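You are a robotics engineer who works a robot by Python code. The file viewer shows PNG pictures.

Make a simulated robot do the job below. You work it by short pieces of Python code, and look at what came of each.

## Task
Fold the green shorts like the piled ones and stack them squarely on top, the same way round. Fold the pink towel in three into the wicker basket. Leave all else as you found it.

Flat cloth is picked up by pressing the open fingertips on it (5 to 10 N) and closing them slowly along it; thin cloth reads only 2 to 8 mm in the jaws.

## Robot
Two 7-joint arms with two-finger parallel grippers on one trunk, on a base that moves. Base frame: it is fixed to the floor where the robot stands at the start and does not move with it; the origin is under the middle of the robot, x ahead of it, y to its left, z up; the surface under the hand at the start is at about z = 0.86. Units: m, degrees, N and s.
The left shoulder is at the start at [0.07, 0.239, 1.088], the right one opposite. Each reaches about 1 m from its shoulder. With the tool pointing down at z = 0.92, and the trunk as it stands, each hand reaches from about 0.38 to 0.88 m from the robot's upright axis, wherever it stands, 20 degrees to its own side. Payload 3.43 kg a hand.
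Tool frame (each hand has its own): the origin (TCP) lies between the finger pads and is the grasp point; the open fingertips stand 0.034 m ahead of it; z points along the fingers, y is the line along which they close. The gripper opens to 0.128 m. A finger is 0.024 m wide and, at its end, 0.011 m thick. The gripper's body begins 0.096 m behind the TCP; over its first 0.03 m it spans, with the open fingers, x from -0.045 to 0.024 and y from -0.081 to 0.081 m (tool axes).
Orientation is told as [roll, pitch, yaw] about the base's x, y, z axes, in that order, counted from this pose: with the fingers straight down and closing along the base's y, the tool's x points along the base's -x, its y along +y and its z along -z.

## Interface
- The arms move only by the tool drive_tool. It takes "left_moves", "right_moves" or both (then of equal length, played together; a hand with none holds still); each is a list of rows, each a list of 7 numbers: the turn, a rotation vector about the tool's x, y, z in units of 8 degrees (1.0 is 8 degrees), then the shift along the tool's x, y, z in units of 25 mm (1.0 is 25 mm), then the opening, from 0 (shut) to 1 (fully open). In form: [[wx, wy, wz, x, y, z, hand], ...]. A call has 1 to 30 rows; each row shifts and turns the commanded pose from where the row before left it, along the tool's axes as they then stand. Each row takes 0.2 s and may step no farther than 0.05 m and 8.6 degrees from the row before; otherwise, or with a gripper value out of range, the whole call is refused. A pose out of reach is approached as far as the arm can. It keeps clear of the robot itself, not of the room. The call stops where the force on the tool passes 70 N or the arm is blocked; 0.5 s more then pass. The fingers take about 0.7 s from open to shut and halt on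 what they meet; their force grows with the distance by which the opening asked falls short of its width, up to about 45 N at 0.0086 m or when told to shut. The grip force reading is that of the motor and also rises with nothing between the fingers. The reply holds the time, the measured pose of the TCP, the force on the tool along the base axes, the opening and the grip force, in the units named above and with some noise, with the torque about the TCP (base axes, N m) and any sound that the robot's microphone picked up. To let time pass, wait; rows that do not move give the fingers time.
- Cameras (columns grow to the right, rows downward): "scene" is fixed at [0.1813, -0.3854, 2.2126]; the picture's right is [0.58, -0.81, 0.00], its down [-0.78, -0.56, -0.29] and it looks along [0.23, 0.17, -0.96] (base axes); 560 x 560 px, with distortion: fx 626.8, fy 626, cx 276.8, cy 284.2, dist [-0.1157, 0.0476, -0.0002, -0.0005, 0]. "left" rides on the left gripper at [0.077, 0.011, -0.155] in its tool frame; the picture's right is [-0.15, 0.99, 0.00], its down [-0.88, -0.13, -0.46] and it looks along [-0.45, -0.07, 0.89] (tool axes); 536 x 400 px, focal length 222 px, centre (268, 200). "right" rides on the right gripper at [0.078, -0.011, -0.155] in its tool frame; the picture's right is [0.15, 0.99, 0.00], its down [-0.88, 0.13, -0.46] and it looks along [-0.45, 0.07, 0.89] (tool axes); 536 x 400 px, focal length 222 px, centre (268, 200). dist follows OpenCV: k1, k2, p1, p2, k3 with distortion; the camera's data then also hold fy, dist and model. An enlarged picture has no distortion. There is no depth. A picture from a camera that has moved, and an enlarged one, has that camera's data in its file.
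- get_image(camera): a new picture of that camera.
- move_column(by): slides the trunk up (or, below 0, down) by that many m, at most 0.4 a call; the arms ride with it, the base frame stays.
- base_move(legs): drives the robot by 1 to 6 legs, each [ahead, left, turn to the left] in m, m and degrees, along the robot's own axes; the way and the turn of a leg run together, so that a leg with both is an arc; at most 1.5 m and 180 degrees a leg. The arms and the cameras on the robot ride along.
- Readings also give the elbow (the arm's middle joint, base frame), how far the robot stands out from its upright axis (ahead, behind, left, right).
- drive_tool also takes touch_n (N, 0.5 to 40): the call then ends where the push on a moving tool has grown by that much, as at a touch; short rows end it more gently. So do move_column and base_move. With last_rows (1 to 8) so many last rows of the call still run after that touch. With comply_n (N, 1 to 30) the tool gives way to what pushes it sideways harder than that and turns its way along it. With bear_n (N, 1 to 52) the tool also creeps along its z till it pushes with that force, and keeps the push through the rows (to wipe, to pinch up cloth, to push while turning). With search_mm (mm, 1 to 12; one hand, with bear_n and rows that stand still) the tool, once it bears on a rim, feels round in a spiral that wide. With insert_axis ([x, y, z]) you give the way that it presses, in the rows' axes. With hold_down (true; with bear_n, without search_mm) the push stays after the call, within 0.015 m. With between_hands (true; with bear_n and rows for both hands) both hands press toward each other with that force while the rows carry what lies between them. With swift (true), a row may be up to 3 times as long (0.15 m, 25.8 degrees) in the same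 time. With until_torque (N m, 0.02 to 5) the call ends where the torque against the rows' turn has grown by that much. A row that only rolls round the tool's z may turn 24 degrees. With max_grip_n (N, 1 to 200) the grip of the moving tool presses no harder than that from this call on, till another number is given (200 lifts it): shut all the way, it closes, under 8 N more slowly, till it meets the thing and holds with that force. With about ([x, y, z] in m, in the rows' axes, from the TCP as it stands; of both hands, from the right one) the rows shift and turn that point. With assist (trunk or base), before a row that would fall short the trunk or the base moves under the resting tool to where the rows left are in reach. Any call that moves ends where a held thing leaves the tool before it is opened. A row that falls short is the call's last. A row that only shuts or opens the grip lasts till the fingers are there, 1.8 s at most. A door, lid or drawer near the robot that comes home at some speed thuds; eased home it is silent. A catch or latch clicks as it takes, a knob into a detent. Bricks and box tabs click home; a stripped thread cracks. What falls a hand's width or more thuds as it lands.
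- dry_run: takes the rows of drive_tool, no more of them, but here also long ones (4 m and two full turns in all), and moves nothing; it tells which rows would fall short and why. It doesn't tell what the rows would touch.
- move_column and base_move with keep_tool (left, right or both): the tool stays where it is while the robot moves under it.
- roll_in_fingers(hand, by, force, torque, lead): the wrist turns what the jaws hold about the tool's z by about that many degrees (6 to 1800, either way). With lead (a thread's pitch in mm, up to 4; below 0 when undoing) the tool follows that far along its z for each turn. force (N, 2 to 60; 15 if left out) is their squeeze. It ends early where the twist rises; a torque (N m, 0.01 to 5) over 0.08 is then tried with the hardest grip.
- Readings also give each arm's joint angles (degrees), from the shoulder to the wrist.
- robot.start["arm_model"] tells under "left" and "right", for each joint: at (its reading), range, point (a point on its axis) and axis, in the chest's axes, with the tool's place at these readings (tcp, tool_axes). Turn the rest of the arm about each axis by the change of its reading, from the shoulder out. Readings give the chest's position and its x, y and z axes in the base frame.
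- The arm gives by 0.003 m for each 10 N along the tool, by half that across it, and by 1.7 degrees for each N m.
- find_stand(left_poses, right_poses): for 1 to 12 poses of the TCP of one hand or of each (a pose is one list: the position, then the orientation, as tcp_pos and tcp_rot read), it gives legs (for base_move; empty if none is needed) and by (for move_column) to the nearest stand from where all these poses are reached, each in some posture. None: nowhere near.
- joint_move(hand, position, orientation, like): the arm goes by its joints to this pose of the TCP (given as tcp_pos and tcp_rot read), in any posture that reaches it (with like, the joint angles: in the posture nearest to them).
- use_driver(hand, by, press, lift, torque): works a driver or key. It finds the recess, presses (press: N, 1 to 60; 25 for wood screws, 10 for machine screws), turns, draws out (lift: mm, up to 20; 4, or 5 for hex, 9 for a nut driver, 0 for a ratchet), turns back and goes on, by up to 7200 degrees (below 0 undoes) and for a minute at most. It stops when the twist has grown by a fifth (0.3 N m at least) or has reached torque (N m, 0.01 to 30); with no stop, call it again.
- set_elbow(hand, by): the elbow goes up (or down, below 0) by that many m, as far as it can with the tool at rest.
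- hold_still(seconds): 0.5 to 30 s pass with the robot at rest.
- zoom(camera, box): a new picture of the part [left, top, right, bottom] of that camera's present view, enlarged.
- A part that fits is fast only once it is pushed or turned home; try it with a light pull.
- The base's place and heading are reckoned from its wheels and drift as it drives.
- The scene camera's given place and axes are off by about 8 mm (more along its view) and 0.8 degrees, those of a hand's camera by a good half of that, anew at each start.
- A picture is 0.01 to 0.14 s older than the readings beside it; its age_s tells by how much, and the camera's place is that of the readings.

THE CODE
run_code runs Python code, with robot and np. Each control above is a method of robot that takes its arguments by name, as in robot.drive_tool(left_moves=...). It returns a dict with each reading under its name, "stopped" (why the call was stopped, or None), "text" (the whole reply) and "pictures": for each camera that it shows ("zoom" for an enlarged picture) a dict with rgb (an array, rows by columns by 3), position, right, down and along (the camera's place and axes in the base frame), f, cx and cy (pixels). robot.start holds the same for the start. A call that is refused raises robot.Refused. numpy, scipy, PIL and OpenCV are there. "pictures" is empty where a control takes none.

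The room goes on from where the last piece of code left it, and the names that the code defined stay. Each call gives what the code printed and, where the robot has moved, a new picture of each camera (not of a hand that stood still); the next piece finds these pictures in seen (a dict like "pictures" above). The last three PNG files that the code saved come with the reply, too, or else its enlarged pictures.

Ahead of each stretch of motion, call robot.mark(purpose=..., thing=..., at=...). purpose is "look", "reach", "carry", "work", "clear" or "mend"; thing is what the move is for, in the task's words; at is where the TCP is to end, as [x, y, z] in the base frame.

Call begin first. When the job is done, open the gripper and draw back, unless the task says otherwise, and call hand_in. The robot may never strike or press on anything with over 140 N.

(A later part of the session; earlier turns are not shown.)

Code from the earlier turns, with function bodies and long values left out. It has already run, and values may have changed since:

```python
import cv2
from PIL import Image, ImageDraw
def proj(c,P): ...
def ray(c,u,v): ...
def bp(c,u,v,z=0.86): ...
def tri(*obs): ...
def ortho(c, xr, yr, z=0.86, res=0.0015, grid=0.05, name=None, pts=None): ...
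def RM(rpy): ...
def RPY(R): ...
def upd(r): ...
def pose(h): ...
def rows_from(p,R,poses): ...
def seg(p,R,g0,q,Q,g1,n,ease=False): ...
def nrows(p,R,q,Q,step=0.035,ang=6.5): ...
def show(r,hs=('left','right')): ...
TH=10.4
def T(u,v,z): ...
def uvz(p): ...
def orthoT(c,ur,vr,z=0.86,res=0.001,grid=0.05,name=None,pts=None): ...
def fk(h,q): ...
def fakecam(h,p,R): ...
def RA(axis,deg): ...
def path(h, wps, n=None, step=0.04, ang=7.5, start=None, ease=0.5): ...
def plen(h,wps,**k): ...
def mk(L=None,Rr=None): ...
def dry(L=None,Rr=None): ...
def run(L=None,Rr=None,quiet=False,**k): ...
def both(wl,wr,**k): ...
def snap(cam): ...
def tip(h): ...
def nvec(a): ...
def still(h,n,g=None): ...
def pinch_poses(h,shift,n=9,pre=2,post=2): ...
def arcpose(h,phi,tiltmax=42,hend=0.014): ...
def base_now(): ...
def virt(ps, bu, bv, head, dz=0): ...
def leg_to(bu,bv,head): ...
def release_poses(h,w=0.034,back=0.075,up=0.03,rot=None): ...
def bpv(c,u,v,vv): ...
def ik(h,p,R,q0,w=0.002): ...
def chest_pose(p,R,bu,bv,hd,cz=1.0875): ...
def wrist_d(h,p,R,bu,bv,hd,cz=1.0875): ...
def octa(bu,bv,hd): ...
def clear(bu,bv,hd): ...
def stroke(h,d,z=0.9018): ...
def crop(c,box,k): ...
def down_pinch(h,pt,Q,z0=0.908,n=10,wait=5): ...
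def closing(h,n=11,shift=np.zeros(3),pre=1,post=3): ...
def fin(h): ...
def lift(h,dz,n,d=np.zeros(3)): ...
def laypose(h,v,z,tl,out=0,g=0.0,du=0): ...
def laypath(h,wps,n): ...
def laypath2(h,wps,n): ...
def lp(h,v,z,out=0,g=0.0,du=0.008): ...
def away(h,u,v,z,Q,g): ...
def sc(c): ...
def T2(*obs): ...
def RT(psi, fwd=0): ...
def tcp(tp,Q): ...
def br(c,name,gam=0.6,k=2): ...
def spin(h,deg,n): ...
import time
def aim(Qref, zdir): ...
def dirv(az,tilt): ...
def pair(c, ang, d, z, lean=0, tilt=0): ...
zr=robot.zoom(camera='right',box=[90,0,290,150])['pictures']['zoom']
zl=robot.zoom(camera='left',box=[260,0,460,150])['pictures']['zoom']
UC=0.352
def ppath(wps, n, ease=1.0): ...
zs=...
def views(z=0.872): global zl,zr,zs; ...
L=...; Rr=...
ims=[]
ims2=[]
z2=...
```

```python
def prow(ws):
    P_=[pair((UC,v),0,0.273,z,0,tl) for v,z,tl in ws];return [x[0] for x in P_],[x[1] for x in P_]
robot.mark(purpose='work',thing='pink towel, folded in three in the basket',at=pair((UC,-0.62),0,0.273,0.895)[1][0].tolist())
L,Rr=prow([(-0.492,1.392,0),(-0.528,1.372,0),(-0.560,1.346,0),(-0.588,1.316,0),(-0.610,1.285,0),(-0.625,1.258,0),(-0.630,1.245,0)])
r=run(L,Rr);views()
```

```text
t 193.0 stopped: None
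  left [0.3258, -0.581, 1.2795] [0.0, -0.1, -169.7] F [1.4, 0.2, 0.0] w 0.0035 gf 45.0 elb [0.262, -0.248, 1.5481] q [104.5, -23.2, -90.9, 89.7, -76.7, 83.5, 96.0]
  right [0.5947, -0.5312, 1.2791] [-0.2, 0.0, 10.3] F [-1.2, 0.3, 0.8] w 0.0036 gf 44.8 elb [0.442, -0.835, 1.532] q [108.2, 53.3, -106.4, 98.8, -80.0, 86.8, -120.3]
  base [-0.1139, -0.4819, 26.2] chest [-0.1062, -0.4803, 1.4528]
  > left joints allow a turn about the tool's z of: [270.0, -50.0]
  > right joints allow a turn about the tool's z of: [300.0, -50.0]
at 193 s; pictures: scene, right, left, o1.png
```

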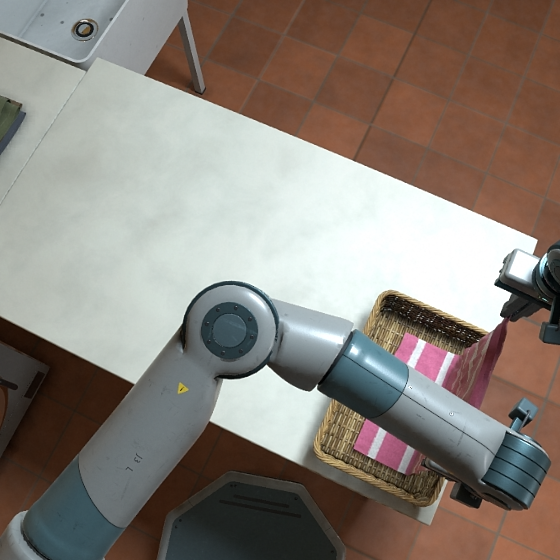

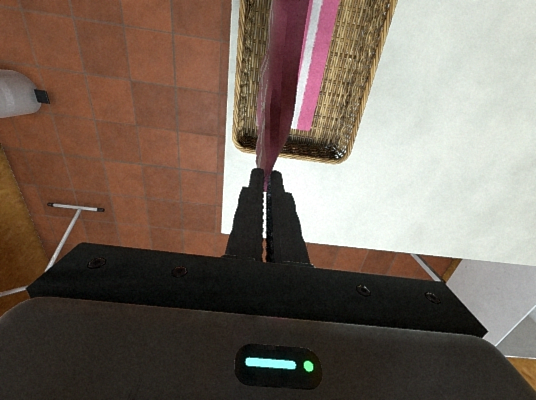

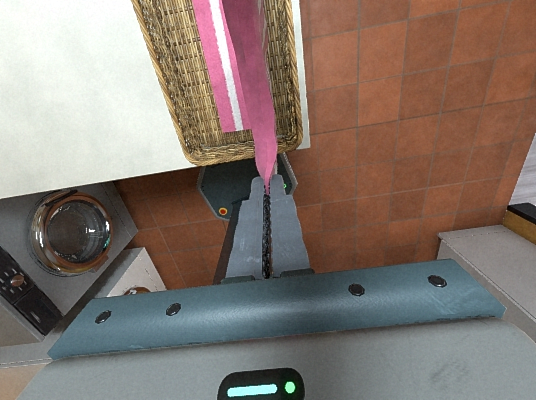

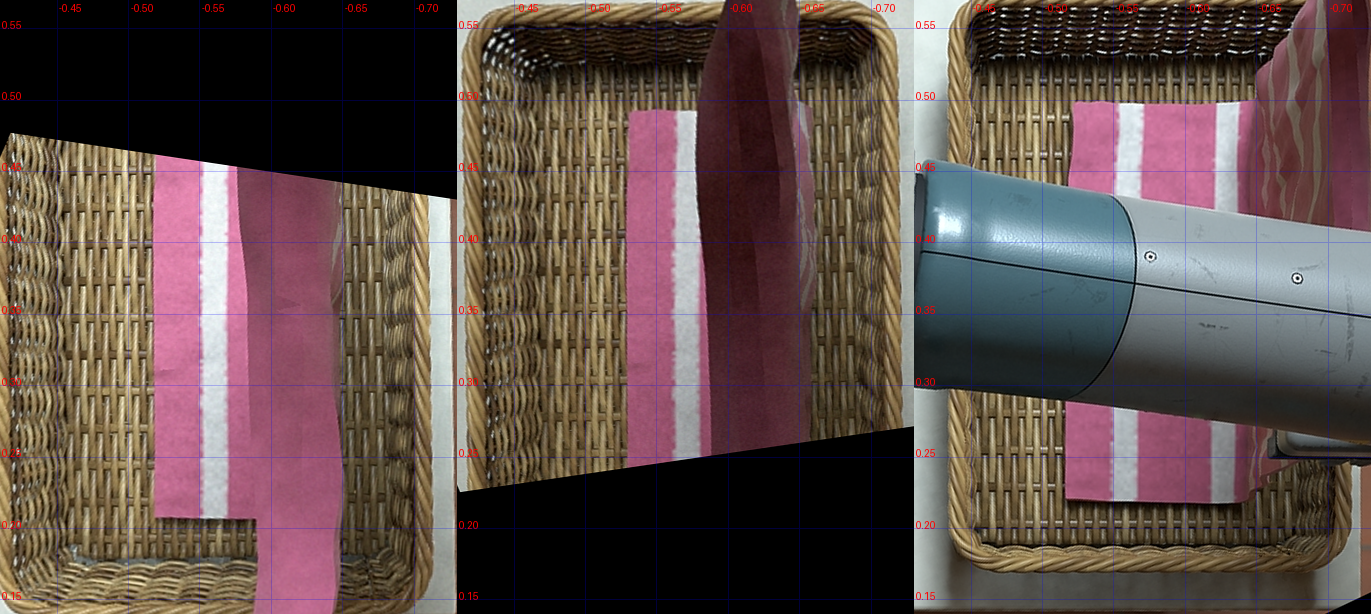

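```python
robot.mark(purpose='mend',thing='pink towel, end too far right',at=pair((UC,-0.459),0,0.273,1.374)[1][0].tolist())
L,Rr=ppath([(-0.630,1.245,0.273,0,UC),(-0.578,1.312,0.273,0,UC),(-0.533,1.366,0.273,0,UC),(-0.495,1.381,0.273,0,UC),(-0.459,1.374,0.273,0,UC)],14,ease=0.9)
r=run(L,Rr)
z2=sc(robot.zoom(camera='scene',box=[320,410,380,470])['pictures']['zoom']);z1=sc(robot.zoom(camera='scene',box=[350,280,450,380])['pictures']['zoom'])
```

```text
t 196.7 stopped: None
  left [0.2942, -0.4121, 1.407] [-0.1, -0.1, -169.7] F [1.1, -0.4, 0.7] w 0.0035 gf 44.8 elb [0.212, -0.085, 1.617] q [111.7, 0.3, -80.5, 106.4, -66.6, 92.6, 92.4]
  right [0.5633, -0.364, 1.4085] [0.1, -0.2, 10.5] F [-0.8, 0.2, -0.3] w 0.0036 gf 44.8 elb [0.456, -0.687, 1.609] q [115.0, 31.8, -100.8, 84.7, -69.7, 94.5, -112.5]
  base [-0.114, -0.4819, 26.2] chest [-0.1065, -0.4783, 1.4531]
  > left joints allow a turn about the tool's z of: [270.0, -140.0]
  > right joints allow a turn about the tool's z of: [300.0, -60.0]
at 197 s; pictures: scene, right, left, 304_zoom.png, 305_zoom.png
```

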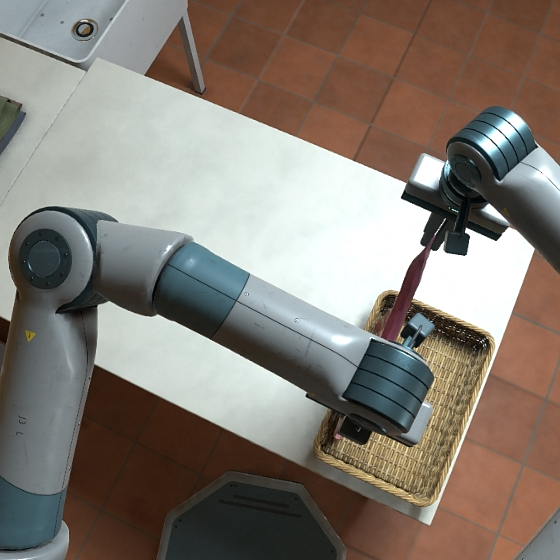

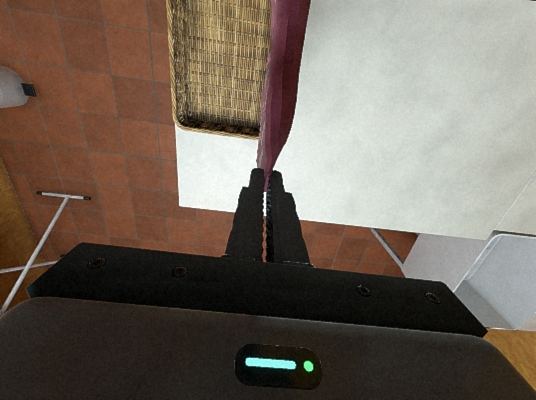

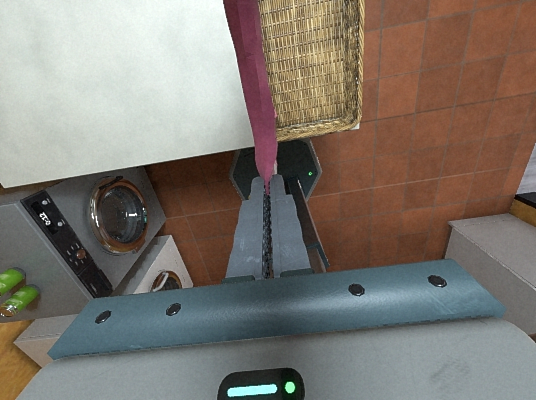

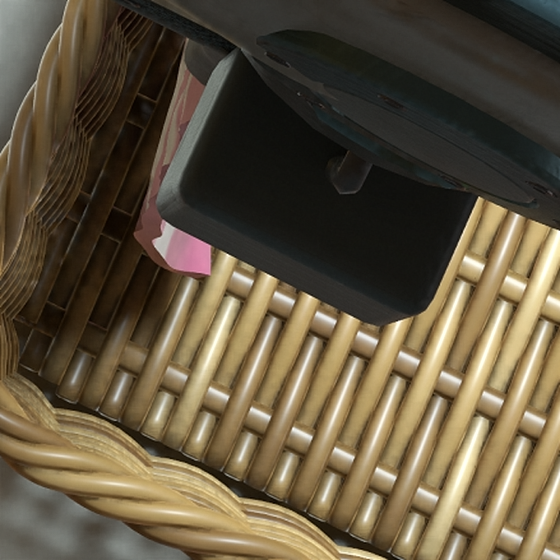

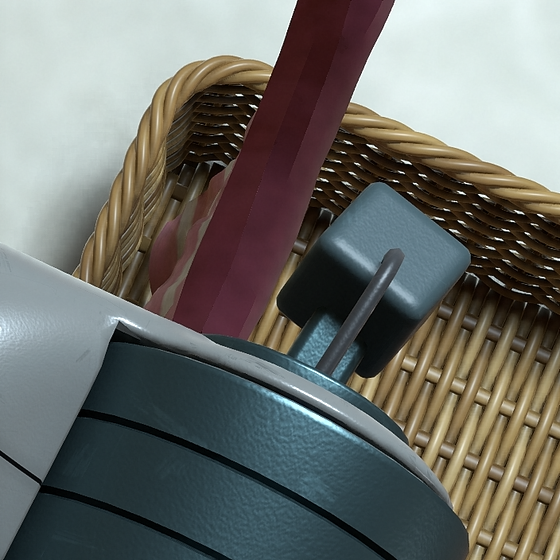

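```python
def simchain(paths,par,T_=2.2,dt=0.002,settle=1.6):
    # paths: B x K x 2 rows (x = -v, z); par: B x (lb,mu,curl,zc,damp,tau). 2D XPBD chain
    B=len(paths);N=25;l=0.49/N;g=9.81
    lb,mu,curl,zc,damp,tau=[par[:,i] for i in range(6)]
    X=np.zeros((B,N+1,2));X[:,:,0]=paths[:,0,0,None];X[:,:,1]=paths[:,0,1,None]-l*np.arange(N+1)
    floor=(zc-0.49)[:,None];Vv=np.zeros_like(X);th0=np.zeros((B,N-1));th0[:,-1]=curl*0.5;th0[:,-2]=curl*0.5
    kb=(g*lb**3/l**2)[:,None]   # torque per node mass
    f1=paths[:,0].copy();f2=f1.copy();w=np.ones(N+1);w[0]=0;w[-1]=2
    K=paths.shape[1];sub=4;h=dt/sub;wall=0.452
    for s in range(int((T_+settle)/h)):
        t=s*h-settle;a=min(max(t/0.2,0),K-1.001);i=int(a);aimp=paths[:,i]*(1-(a-i))+paths[:,i+1]*(a-i)
        f1+=(aimp-f1)*(h/tau)[:,None];f2+=(f1-f2)*(h/tau)[:,None]
        E=X[:,1:]-X[:,:-1];L2=(E**2).sum(-1);n=np.stack([-E[...,1],E[...,0]],-1)/L2[...,None]
        th=np.arctan2(E[:,:-1,0]*E[:,1:,1]-E[:,:-1,1]*E[:,1:,0],(E[:,:-1]*E[:,1:]).sum(-1))
        M=-kb*(th-th0);F=np.zeros_like(X)
        F[:,2:]+=M[...,None]*n[:,1:];F[:,1:-1]-=M[...,None]*(n[:,1:]+n[:,:-1]);F[:,:-2]+=M[...,None]*n[:,:-1]
        Vv+=h*F*w[None,:,None];Vv[...,1]-=g*h
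        Vv*=(1-h*(damp if t>0 else damp*0+7))[:,None,None]
        lap=np.zeros_like(Vv);lap[:,1:-1]=Vv[:,2:]+Vv[:,:-2]-2*Vv[:,1:-1];lap[:,-1]=Vv[:,-2]-Vv[:,-1];Vv+=lap*h*8
        P=X+Vv*h;P[:,0]=f2
        for o in (0,1):
            A=P[:,o:N:2];Bq=P[:,o+1:N+1:2];wa=w[o:N:2][None,:,None];wb=w[o+1:N+1:2][None,:,None]
            d=Bq-A;dn=np.sqrt((d**2).sum(-1))[...,None];c=(dn-l)*d/dn/(wa+wb);A+=c*wa;Bq-=c*wb
        pen=np.maximum(floor-P[...,1],0);P[...,1]+=pen
        dx=P[...,0]-X[...,0];P[...,0]-=np.clip(dx,-mu[:,None]*pen,mu[:,None]*pen)
        P[...,0]=np.where(P[...,1]<floor+0.09,np.maximum(P[...,0],wall-(P[...,1]-floor)*0.15),P[...,0])
        Vv=(P-X)/h;X=P
    tuck=X[:,-1,0]-X[:,:,0].min(1)
    return X[:,-1,0],tuck,X
def pad(ws,K=16):
    ws=[(-v,z) for v,z in ws];return ws+[ws[-1]]*(K-len(ws))
A1=[(-0.492,1.385)]+[tuple(uvz(x[0]+x[1][:,2]*0.034)[1:]) for x in ppath([(-0.492,1.385,0.273,0,UC),(-0.486,1.362,0.273,0,UC),(-0.505,1.347,0.273,0,UC),(-0.54,1.325,0.273,0,UC),(-0.60,1.262,0.273,0,UC),(-0.625,1.232,0.273,0,UC)],14,ease=0.6)[0]]
A2=[(-0.468,1.398),(-0.492,1.392),(-0.528,1.372),(-0.560,1.346),(-0.588,1.316),(-0.610,1.285),(-0.625,1.258),(-0.630,1.245)]
import itertools
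PAR=np.array(list(itertools.product([0.016,0.022],[0.4,0.7,1.0],[0.8,1.5],[1.356,1.362,1.370],[0.8,2.5],[0.06,0.11])))
t0=time.time()
e,tk,X=simchain(np.array([pad(A1)]*len(PAR)+[pad(A2)]*len(PAR)),np.r_[PAR,PAR],T_=3.0)
n=len(PAR);print(time.time()-t0)
print('A1 tucked frac',(tk[:n]>0.008).mean(),'A2 tucked frac',(tk[n:]>0.008).mean(),'A2 end',np.percentile(e[n:],[10,50,90]))
good=(tk[:n]>0.008)&(tk[n:]<0.004)&(abs(e[n:]-0.523)<0.014)
print(good.sum());print(np.c_[PAR,e[:n],tk[:n],e[n:]][good].round(3))
```

```text
9.503781795501709
A1 tucked frac 0.8888888888888888 A2 tucked frac 0.2847222222222222 A2 end [0.49462256 0.51461779 0.53947558]
49
[[0.016 0.4   0.8   1.356 2.5   0.06  0.498 0.02  0.517]
 [0.016 0.4   0.8   1.356 2.5   0.11  0.499 0.02  0.514]
 [0.016 0.4   0.8   1.362 0.8   0.06  0.494 0.02  0.53 ]
 [0.016 0.4   0.8   1.362 0.8   0.11  0.495 0.02  0.528]
 [0.016 0.4   1.5   1.356 2.5   0.06  0.504 0.02  0.509]
 [0.016 0.4   1.5   1.362 0.8   0.06  0.497 0.02  0.524]
 [0.016 0.7   0.8   1.356 0.8   0.06  0.485 0.02  0.533]
 [0.016 0.7   0.8   1.356 0.8   0.11  0.486 0.02  0.532]
 [0.016 0.7   0.8   1.356 2.5   0.06  0.488 0.02  0.515]
 [0.016 0.7   0.8   1.356 2.5   0.11  0.488 0.02  0.514]
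 [0.016 0.7   0.8   1.362 0.8   0.06  0.49  0.02  0.522]
 [0.016 0.7   0.8   1.362 0.8   0.11  0.49  0.02  0.522]
 [0.016 0.7   1.5   1.356 0.8   0.06  0.49  0.02  0.53 ]
 [0.016 0.7   1.5   1.356 0.8   0.11  0.491 0.02  0.529]
 [0.016 0.7   1.5   1.356 2.5   0.06  0.491 0.02  0.513]
 [0.016 0.7   1.5   1.362 0.8   0.06  0.492 0.02  0.52 ]
 [0.016 0.7   1.5   1.362 0.8   0.11  0.492 0.02  0.519]
 [0.016 1.    0.8   1.356 0.8   0.06  0.485 0.02  0.53 ]
 [0.016 1.    0.8   1.356 0.8   0.11  0.486 0.02  0.53 ]
 [0.016 1.    0.8   1.356 2.5   0.06  0.488 0.02  0.513]
 [0.016 1.    0.8   1.356 2.5   0.11  0.488 0.02  0.514]
 [0.016 1.    0.8   1.362 0.8   0.06  0.49  0.02  0.519]
 [0.016 1.    0.8   1.362 0.8   0.11  0.489 0.02  0.519]
 [0.016 1.    1.5   1.356 0.8   0.06  0.488 0.02  0.53 ]
 [0.016 1.    1.5   1.356 0.8   0.11  0.489 0.02  0.529]
 [0.016 1.    1.5   1.356 2.5   0.06  0.491 0.02  0.512]
 [0.016 1.    1.5   1.362 0.8   0.06  0.492 0.02  0.519]
 [0.016 1.    1.5   1.362 0.8   0.11  0.492 0.02  0.518]
 [0.022 0.4   0.8   1.356 0.8   0.11  0.498 0.02  0.53 ]
 [0.022 0.4   0.8   1.356 2.5   0.06  0.498 0.02  0.514]
 [0.022 0.4   0.8   1.362 0.8   0.06  0.495 0.02  0.531]
 [0.022 0.4   0.8   1.362 0.8   0.11  0.495 0.02  0.524]
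 [0.022 0.4   0.8   1.37  0.8   0.06  0.5   0.02  0.52 ]
 [0.022 0.4   0.8   1.37  0.8   0.11  0.499 0.02  0.513]
 [0.022 0.7   0.8   1.356 0.8   0.06  0.487 0.02  0.536]
 [0.022 0.7   0.8   1.356 0.8   0.11  0.489 0.02  0.533]
 [0.022 0.7   0.8   1.356 2.5   0.06  0.49  0.02  0.515]
 [0.022 0.7   0.8   1.356 2.5   0.11  0.491 0.02  0.51 ]
 [0.022 0.7   0.8   1.362 0.8   0.06  0.492 0.02  0.525]
 [0.022 0.7   0.8   1.362 0.8   0.11  0.491 0.02  0.523]
 [0.022 0.7   0.8   1.37  0.8   0.06  0.498 0.02  0.512]
 [0.022 0.7   0.8   1.37  0.8   0.11  0.497 0.02  0.51 ]
 [0.022 1.    0.8   1.356 0.8   0.06  0.487 0.02  0.533]
 [0.022 1.    0.8   1.356 0.8   0.11  0.489 0.02  0.532]
 [0.022 1.    0.8   1.356 2.5   0.06  0.49  0.02  0.515]
 [0.022 1.    0.8   1.356 2.5   0.11  0.491 0.02  0.512]
 [0.022 1.    0.8   1.362 0.8   0.06  0.492 0.02  0.521]
 [0.022 1.    0.8   1.362 0.8   0.11  0.491 0.02  0.521]
 [0.022 1.    1.5   1.362 0.8   0.06  0.494 0.02  0.521]]
at 197 s; pictures: none, as the robot has not moved
```

```python
rng=np.random.default_rng(0)
G=PAR[good];G=G[rng.choice(len(G),16,replace=False)]
cands=[]
for z1,z2,z3,x1,x2,x3 in itertools.product([1.374,1.384],[1.358,1.368,1.378],[1.325,1.338,1.35],[0.03,0.048],[0.066,0.085],[0.10,0.118]):
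    v0=-0.459
    ws=[(v0,1.374),(v0-x1,z1),(v0-x2,z2),(v0-x3,z3),(v0-x3-0.02,z3-0.038),(v0-x3-0.035,z3-0.07),(-0.615,1.245)]
    if np.max(np.linalg.norm(np.diff(np.array(ws),axis=0),axis=1))<0.0495: cands.append(ws)
print(len(cands))
t0=time.time()
e,tk,X=simchain(np.array([pad(c) for c in cands for _ in G]),np.tile(G,(len(cands),1)),T_=1.9,settle=1.2)
e=e.reshape(len(cands),-1);tk=tk.reshape(len(cands),-1);print(time.time()-t0)
ok=(tk<0.004).mean(1);sco=ok-8*np.abs(np.median(e,1)-0.483)
for i in np.argsort(-sco)[:12]: print(round(ok[i],2),np.percentile(e[i],[10,50,90]).round(3),np.round(cands[i][1:5],3).tolist())
```

```text
52
18.242610931396484
1.0 [0.481 0.49  0.498] [[-0.489, 1.374], [-0.525, 1.358], [-0.559, 1.325], [-0.579, 1.287]]
1.0 [0.482 0.491 0.499] [[-0.489, 1.384], [-0.525, 1.358], [-0.559, 1.325], [-0.579, 1.287]]
1.0 [0.49  0.497 0.506] [[-0.507, 1.374], [-0.525, 1.358], [-0.559, 1.325], [-0.579, 1.287]]
1.0 [0.491 0.498 0.507] [[-0.507, 1.384], [-0.525, 1.358], [-0.559, 1.325], [-0.579, 1.287]]
1.0 [0.492 0.502 0.511] [[-0.489, 1.374], [-0.525, 1.358], [-0.559, 1.338], [-0.579, 1.3]]
1.0 [0.494 0.503 0.513] [[-0.489, 1.384], [-0.525, 1.358], [-0.559, 1.338], [-0.579, 1.3]]
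1.0 [0.494 0.505 0.516] [[-0.507, 1.374], [-0.525, 1.358], [-0.559, 1.338], [-0.579, 1.3]]
1.0 [0.497 0.507 0.515] [[-0.489, 1.374], [-0.525, 1.368], [-0.559, 1.338], [-0.579, 1.3]]
1.0 [0.497 0.509 0.516] [[-0.489, 1.384], [-0.525, 1.368], [-0.559, 1.338], [-0.579, 1.3]]
1.0 [0.498 0.51  0.519] [[-0.507, 1.374], [-0.544, 1.358], [-0.559, 1.325], [-0.579, 1.287]]
1.0 [0.501 0.513 0.522] [[-0.507, 1.374], [-0.544, 1.358], [-0.577, 1.325], [-0.597, 1.287]]
0.94 [0.498 0.506 0.518] [[-0.507, 1.384], [-0.525, 1.358], [-0.559, 1.338], [-0.579, 1.3]]
at 197 s; pictures: none, as the robot has not moved
```

```python
G=PAR[good];v0=-0.459
cands=[[(v0,1.374),(-0.489,1.376),a_,b_,(b_[0]-0.022,b_[1]-0.036),(-0.60,1.255),(-0.615,1.24)] for a_,b_ in [((-0.525,1.358),(-0.559,1.325)),((-0.524,1.356),(-0.553,1.321)),((-0.522,1.353),(-0.549,1.318)),((-0.520,1.349),(-0.545,1.313)),((-0.517,1.345),(-0.54,1.31)),((-0.512,1.340),(-0.535,1.305))]]
e,tk,X=simchain(np.array([pad(c) for c in cands for _ in G]),np.tile(G,(len(cands),1)),T_=1.9,settle=1.2)
e=e.reshape(len(cands),-1);tk=tk.reshape(len(cands),-1)
for i,c in enumerate(cands): print(round((tk[i]<0.004).mean(),2),np.percentile(e[i],[10,50,90]).round(3),c[2:4])
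oks=[i for i in range(len(cands)) if (tk[i]<0.004).mean()>0.97]
ch=cands[max(0,max(oks)-1)] if oks else cands[0];print(ch)
robot.mark(purpose='work',thing='pink towel, folded in three in the basket',at=pair((UC,-0.62),0,0.273,0.895)[1][0].tolist())
L,Rr=prow([(v,z,0) for v,z in ch[1:]])
r=run(L,Rr);views()
```

```text
1.0 [0.48  0.486 0.499] [(-0.525, 1.358), (-0.559, 1.325)]
0.96 [0.472 0.48  0.491] [(-0.524, 1.356), (-0.553, 1.321)]
0.94 [0.466 0.475 0.484] [(-0.522, 1.353), (-0.549, 1.318)]
0.69 [0.455 0.472 0.477] [(-0.52, 1.349), (-0.545, 1.313)]
0.47 [0.455 0.472 0.475] [(-0.517, 1.345), (-0.54, 1.31)]
0.37 [0.455 0.472 0.477] [(-0.512, 1.34), (-0.535, 1.305)]
[(-0.459, 1.374), (-0.489, 1.376), (-0.525, 1.358), (-0.559, 1.325), (-0.5810000000000001, 1.289), (-0.6, 1.255), (-0.615, 1.24)]
t 198.8 stopped: None
  left [0.324, -0.5668, 1.2747] [0.0, -0.1, -169.4] F [0.1, -0.5, -0.3] w 0.0035 gf 44.8 elb [0.263, -0.233, 1.547] q [104.2, -21.2, -91.5, 92.2, -77.1, 82.9, 96.7]
  right [0.5915, -0.5166, 1.2733] [0.2, 0.0, 10.3] F [-0.2, 0.3, 0.0] w 0.0036 gf 44.5 elb [0.447, -0.824, 1.531] q [107.5, 51.8, -106.4, 98.8, -80.0, 85.8, -118.9]
  base [-0.114, -0.4819, 26.2] chest [-0.1061, -0.4812, 1.4525]
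  > left joints allow a turn about the tool's z of: [270.0, -80.0]
  > right joints allow a turn about the tool's z of: [300.0, -50.0]
at 199 s; pictures: scene, right, left, o1.png
```

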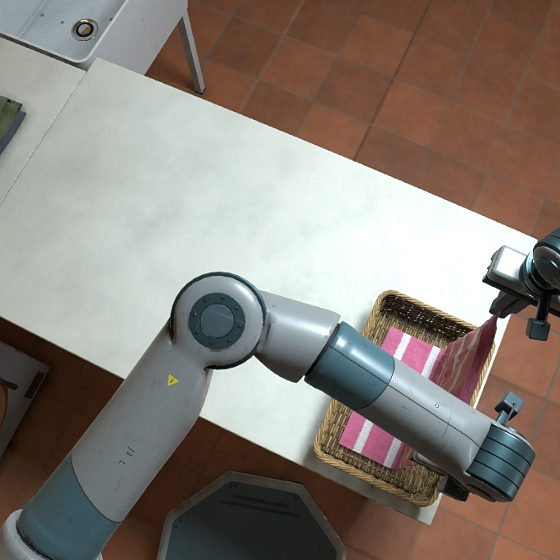

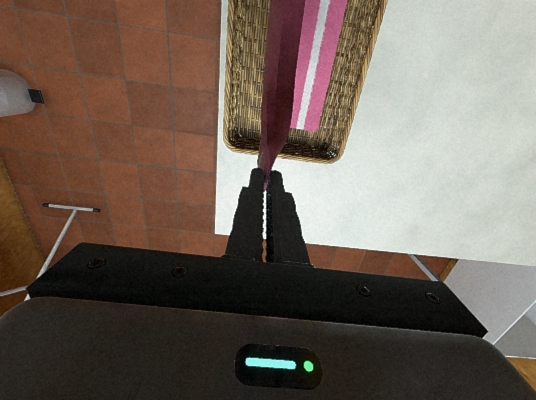

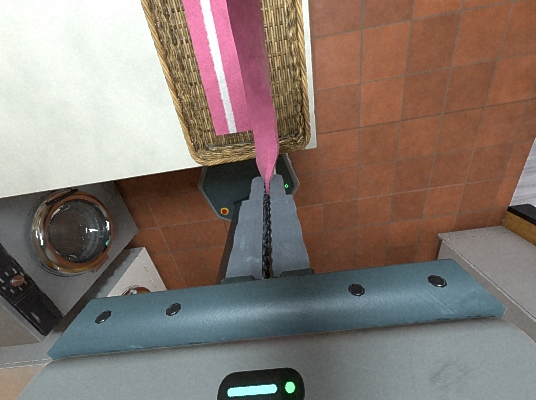

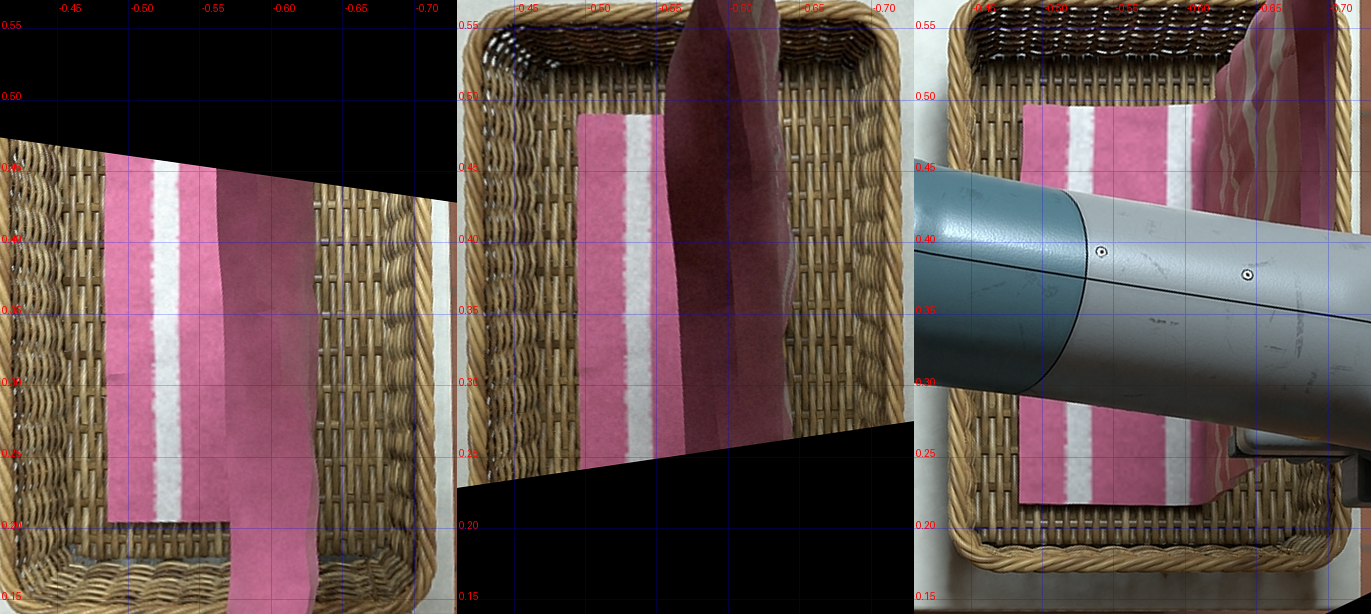

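```python
L1,R1=ppath([(-0.615,1.24,0.273,0,UC),(-0.64,1.216,0.273,0,UC),(-0.661,1.194,0.273,0,UC)],5,ease=0.8)
L2,R2=ppath([(-0.661,1.194,0.273,0,UC),(-0.645,1.172,0.273,0,UC),(-0.58,1.108,0.273,0,UC),(-0.52,1.052,0.273,0,UC)],12,ease=0.7)
if dry(L1+L2,R1+R2):
    r=run(L1+L2,R1+R2)
    def views(z=0.878):
        global zr,zl,zs
        zr=snap('right');zl=snap('left')
        zs=sc(robot.zoom(camera='scene',box=[300,280,520,520])['pictures']['zoom'])
        ims=[orthoT(c,(0.14,0.57),(-0.73,-0.41),z=z,res=0.0007) for c in (zl,zr,zs)]
        I=Image.new('RGB',(sum(i.width for i in ims),ims[0].height));x=0
        for i in ims: I.paste(i,(x,0));x+=i.width
        I.save('o1.png')
    views()
```

```text
dry: left hand would fall short: row 3, 4, 5 (row 3: joint 2 at its end (1 is at the shoulder); short by 0.018 m and 0.0 degrees; another posture of the arm reaches the last pose; with assist the robot looks for a place from which the rows are in reach)
at 202 s; pictures: scene
```

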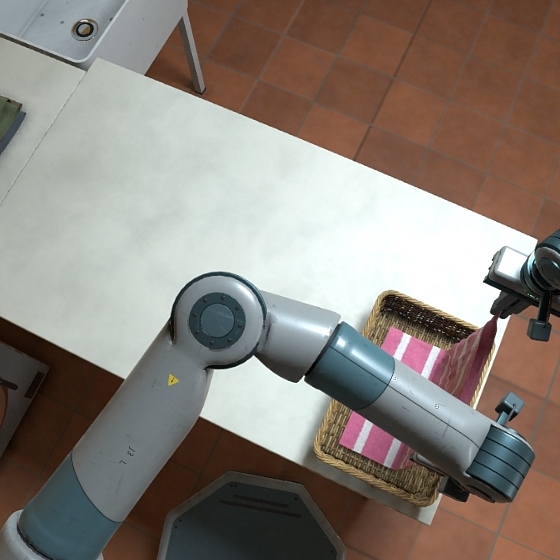

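```python
d_=0.273
L1,R1=ppath([(-0.615,1.24,d_,0,UC),(-0.64,1.216,d_,-6,UC),(-0.661,1.194,d_,-11,UC)],5,ease=0.8)
L2,R2=ppath([(-0.661,1.194,d_,-11,UC),(-0.645,1.172,d_,-10,UC),(-0.58,1.108,d_,-5,UC),(-0.52,1.052,d_,0,UC)],12,ease=0.7)
ok=dry(L1+L2,R1+R2)
for tl in (0,8,15):
    L3,R3=prow([(-0.489,1.025,0),(-0.53,0.98,0),(-0.58,0.93,tl/2),(-0.624,0.895,tl),(-0.645,0.895,tl-8),(-0.66,0.895,tl-12)])
    print(tl);dry(L1+L2[::2]+L3,R1+R2[::2]+R3)
if ok:
    r=run(L1+L2,R1+R2)
    def views(z=0.878):
        global zr,zl,zs
        zr=snap('right');zl=snap('left')
        zs=sc(robot.zoom(camera='scene',box=[300,280,520,520])['pictures']['zoom'])
        ims=[orthoT(c,(0.14,0.57),(-0.73,-0.41),z=z,res=0.0007) for c in (zl,zr,zs)]
        I=Image.new('RGB',(sum(i.width for i in ims),ims[0].height));x=0
        for i in ims: I.paste(i,(x,0));x+=i.width
        I.save('o1.png')
    views()
```

```text
dry: every row is in reach
0
dry: left hand would fall short: row 15 (row 15: the arm would meet the robot's body; short by 0.016 m and 0.0 degrees; another posture of the arm reaches the last pose; with assist the robot looks for a place from which the rows are in reach)
8
dry: left hand would fall short: row 15, 16, 17 (row 15: the arm would meet the robot's body; short by 0.046 m and 3.0 degrees; no clear posture reaches the last pose from here; it does with the base -0.071 m ahead and -0.071 to the left; it does with the tool turned by [-15.0, -3.0, 0.0] degrees about the base axes; with assist the robot looks for a place from which the rows are in reach)
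15
dry: left hand would fall short: row 14, 15, 16, 17 (row 14: the arm would meet the robot's body; short by 0.005 m and 0.0 degrees; no clear posture reaches the last pose from here; it does with the base -0.071 m ahead and -0.071 to the left; it does with the tool turned by [-17.0, -25.0, -1.0] degrees about the base axes; with assist the robot looks for a place from which the rows are in reach)
t 206.0 stopped: None
  left [0.3067, -0.4729, 1.0853] [0.1, 0.2, -169.6] F [0.5, -0.8, 0.3] w 0.0035 gf 44.8 elb [0.266, -0.158, 1.442] q [90.2, -12.1, -110.7, 103.3, -95.3, 69.7, 100.5]
  right [0.5741, -0.4236, 1.086] [0.0, 0.1, 10.4] F [-0.2, 0.1, 0.2] w 0.0036 gf 44.4 elb [0.48, -0.729, 1.442] q [90.2, 39.2, -110.3, 92.6, -90.9, 69.8, -110.5]
  base [-0.114, -0.4819, 26.2] chest [-0.1062, -0.4791, 1.452]
  > left joints allow a turn about the tool's z of: [270.0, -70.0]
  > right joints allow a turn about the tool's z of: [280.0, -60.0]
at 206 s; pictures: scene, right, left, o1.png
```

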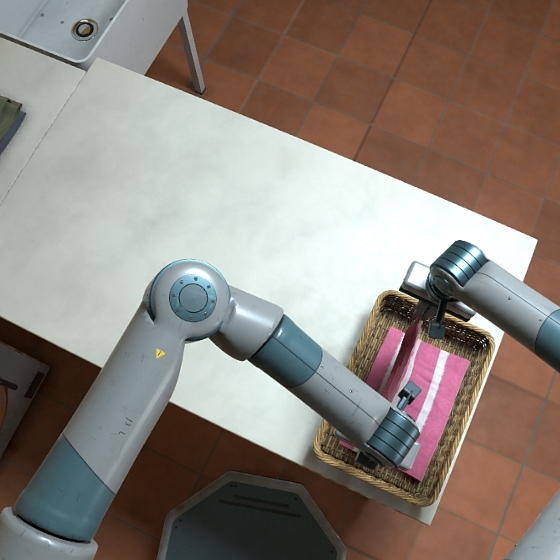

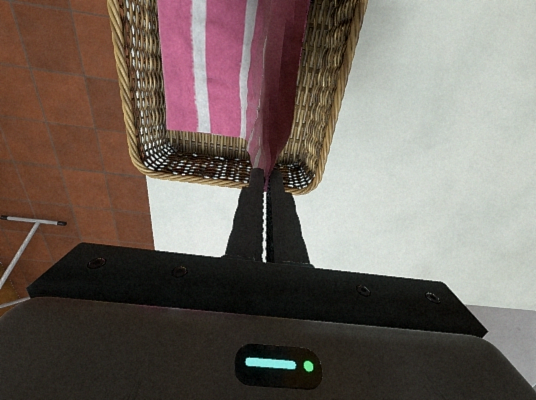

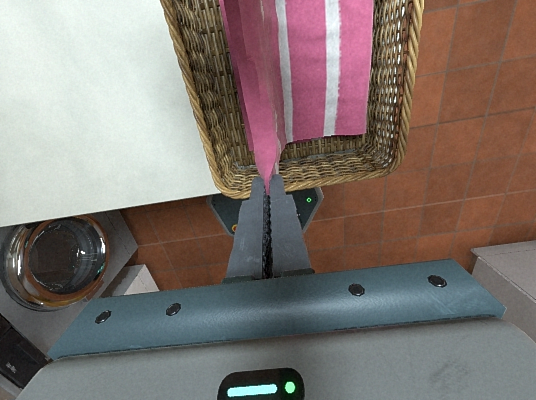

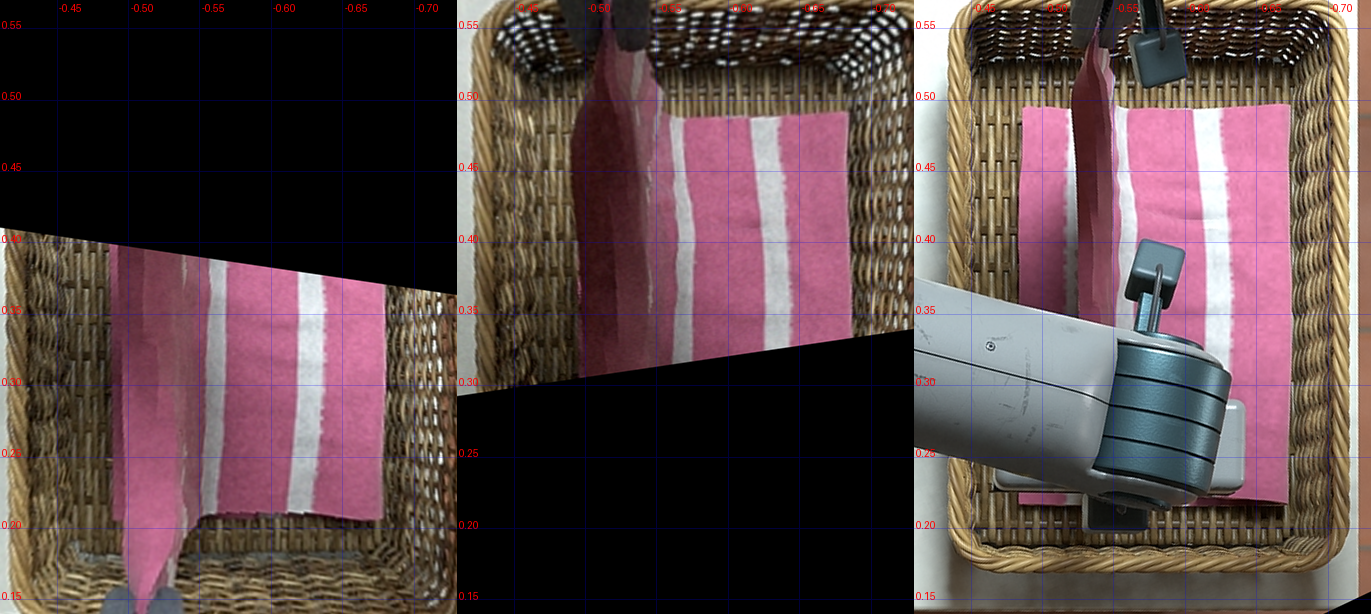

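```python
z1=robot.zoom(camera='right',box=[150,80,310,200])['pictures']['zoom']
z2=sc(robot.zoom(camera='scene',box=[380,300,480,400])['pictures']['zoom'])
z3=robot.zoom(camera='left',box=[230,80,390,200])['pictures']['zoom']
print(proj(z2,tip('right')))
```

```text
[229.78924203  94.81949865]
at 206 s; pictures: 323_zoom.png, 324_zoom.png, 325_zoom.png
```

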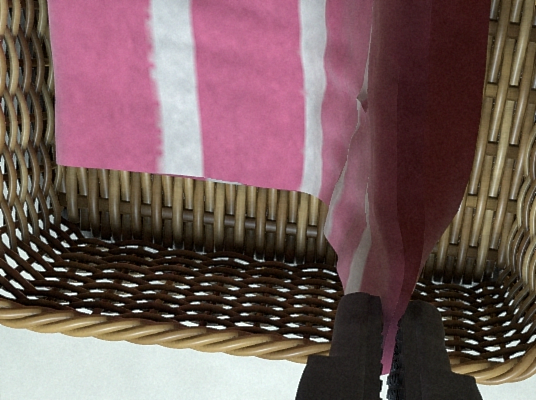

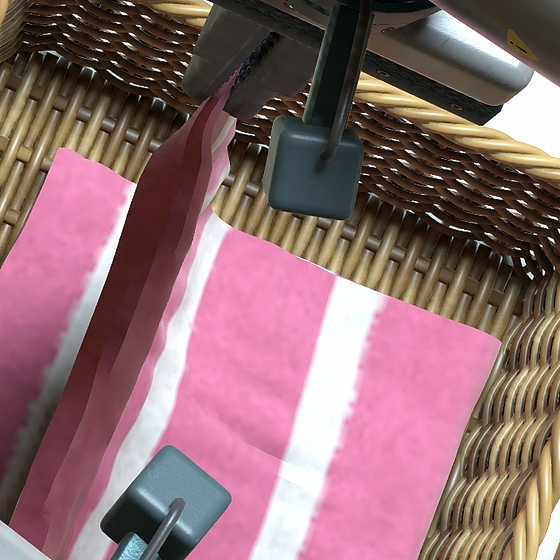

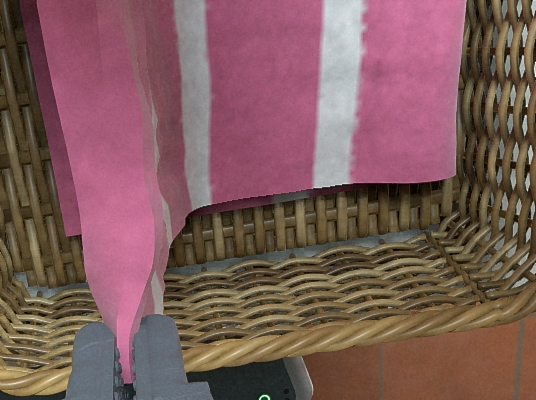

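```python
L,Rr=ppath([(-0.52,1.052,d_,0,UC),(-0.497,1.064,d_,-4,UC),(-0.475,1.073,d_,-8,UC)],6,ease=0.8)
r=run(L,Rr);views(0.885)
L3,R3=prow([(-0.489,1.025,0),(-0.53,0.98,0),(-0.58,0.93,6),(-0.624,0.895,12),(-0.645,0.895,5),(-0.66,0.895,0)])
b0,h0=base_now();bu0,bv0=uvz(b0)[:2];h0-=TH
for bu,bv,hd in [(-0.21,-0.56,15),(-0.23,-0.58,15),(-0.22,-0.56,5)]:
    o={}
    for h,X3 in(('left',L3),('right',R3)):
        p,R=pose(h)
        o[h]=[virt([(p,R,0)],bu0+(bu-bu0)*t,bv0+(bv-bv0)*t,h0+(hd-h0)*t)[0] for t in (0.33,0.66,1)]+virt(X3,bu,bv,hd)
    print(bu,bv,hd);dry(o['left'],o['right'])
```

```text
t 208.0 stopped: None
  left [0.2967, -0.4242, 1.1068] [8.0, 0.1, -169.8] F [0.4, -0.7, -0.9] w 0.0035 gf 45.1 elb [0.242, -0.074, 1.447] q [90.7, -0.4, -108.7, 113.3, -98.6, 64.7, 99.1]
  right [0.5653, -0.3747, 1.1067] [-7.8, 0.1, 10.4] F [-0.7, 0.1, -0.1] w 0.0036 gf 44.8 elb [0.485, -0.656, 1.456] q [92.3, 29.5, -110.9, 87.6, -89.5, 77.7, -106.1]
  base [-0.114, -0.4819, 26.2] chest [-0.1062, -0.4782, 1.452]
  > left joints allow a turn about the tool's z of: [270.0, -90.0]
  > right joints allow a turn about the tool's z of: [280.0, -60.0]
-0.21 -0.56 15
dry: every row is in reach
-0.23 -0.58 15
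dry: every row is in reach
-0.22 -0.56 5
dry: every row is in reach
at 208 s; pictures: scene, right, left, o1.png
```

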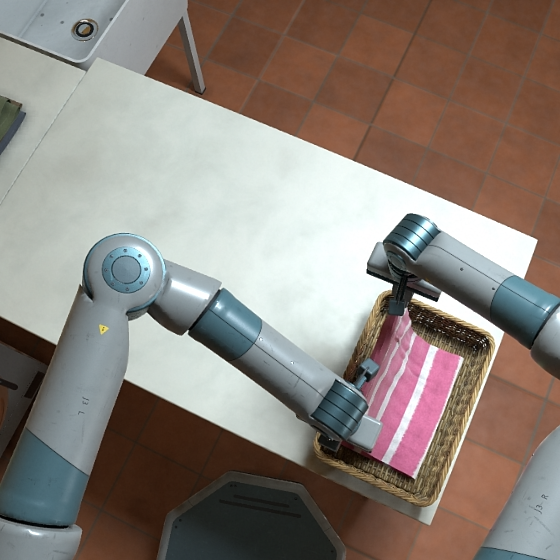

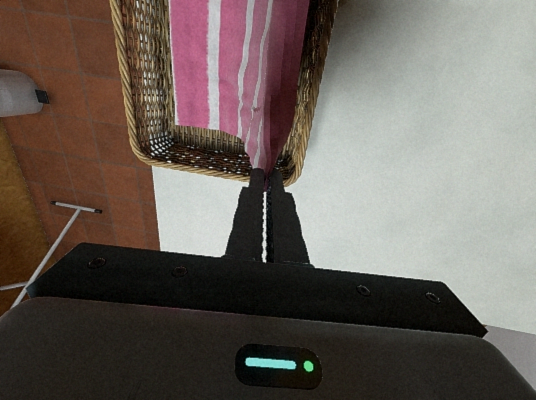

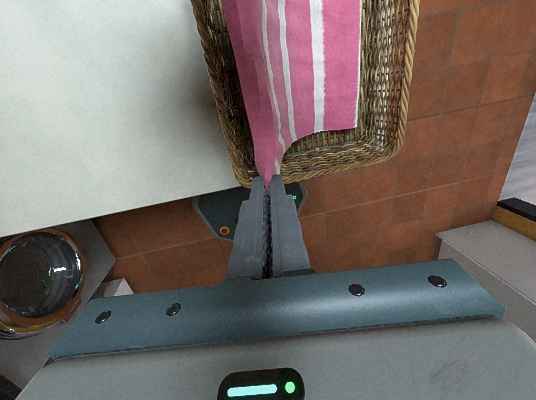

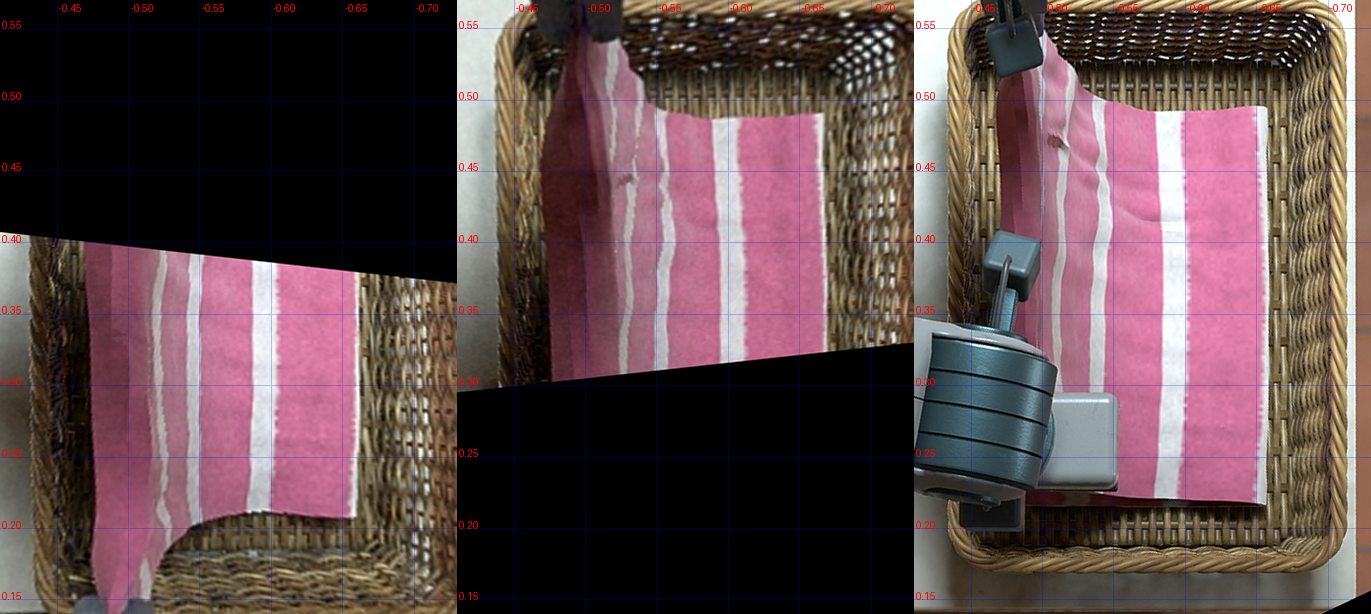

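```python
lg=leg_to(-0.21,-0.565,15.8);print(lg)
r=upd(robot.base_move(legs=[lg],keep_tool='both'));show(r)
print(uvz(base_now()[0]),base_now()[1]-TH,uvz(tip('left')),uvz(tip('right')))
views(0.885)
```

```text
[-0.040854993615858946, -0.10441717333772561, 3.552713678800501e-15]
t 211.2 stopped: None
  left [0.2956, -0.4199, 1.107] [8.1, 0.1, -169.8] F [0.4, -0.9, -0.4] w 0.0035 gf 44.8 elb [0.195, -0.085, 1.457] q [92.2, 14.8, -111.2, 119.7, -99.1, 63.1, 90.0]
  right [0.564, -0.3713, 1.1069] [-8.1, 0.0, 10.3] F [-0.5, 0.3, 0.7] w 0.0036 gf 45.3 elb [0.478, -0.657, 1.442] q [89.9, 14.9, -108.2, 72.0, -87.1, 80.2, -107.0]
  base [-0.1083, -0.5918, 26.4] chest [-0.0979, -0.586, 1.4524]
[-0.21335202 -0.56252737  0.        ] 15.999999999999998 [ 0.21498576 -0.47115394  1.07333925] [ 0.48769919 -0.47180352  1.0732392 ]
at 211 s; pictures: scene, right, left, o1.png
```

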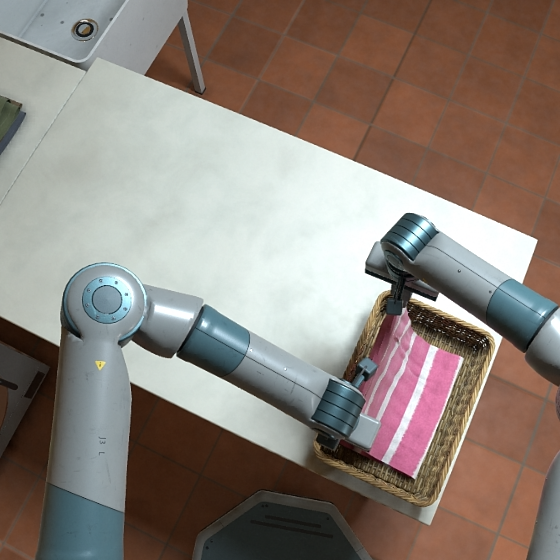

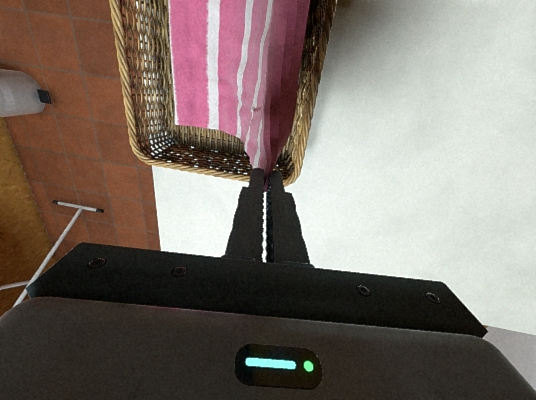

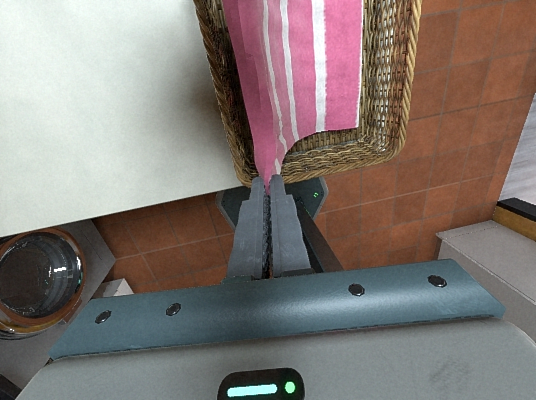

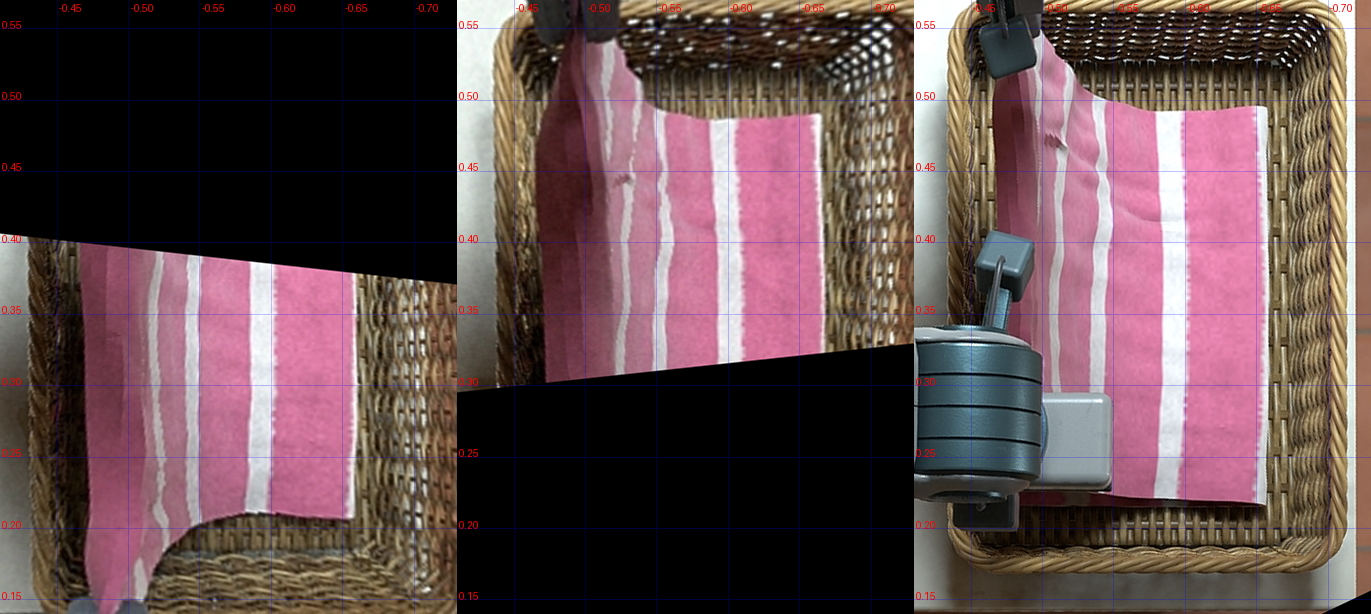

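```python
L,Rr=ppath([(-0.4715,1.073,d_,-8,UC),(-0.483,1.045,d_,-4,UC),(-0.502,1.02,d_,0,UC),(-0.545,0.975,d_,6,UC),(-0.59,0.932,d_,13,UC),(-0.619,0.905,d_,18,UC)],16,ease=0.7)
if dry(L,Rr):
    robot.mark(purpose='work',thing='pink towel, last third',at=Rr[-1][0].tolist())
    r=run(L,Rr);views(0.89)
```

```text
dry: every row is in reach
t 215.4 stopped: None
  left [0.3267, -0.5824, 0.9371] [-18.1, 0.1, -169.5] F [0.6, 1.1, 0.5] w 0.0035 gf 44.8 elb [0.246, -0.35, 1.281] q [65.7, -20.8, -113.9, 76.8, -110.2, 89.6, 89.9]
  right [0.5947, -0.5326, 0.937] [17.9, -0.2, 10.6] F [-0.8, -0.4, -0.4] w 0.0036 gf 44.9 elb [0.466, -0.866, 1.33] q [70.0, 41.7, -103.0, 79.5, -89.0, 46.9, -129.1]
  base [-0.1082, -0.5918, 26.4] chest [-0.0974, -0.5899, 1.4533]
  > left joints allow a turn about the tool's z of: [70.0, -90.0]
  > right joints allow a turn about the tool's z of: [300.0, -40.0]
at 215 s; pictures: scene, right, left, o1.png
```

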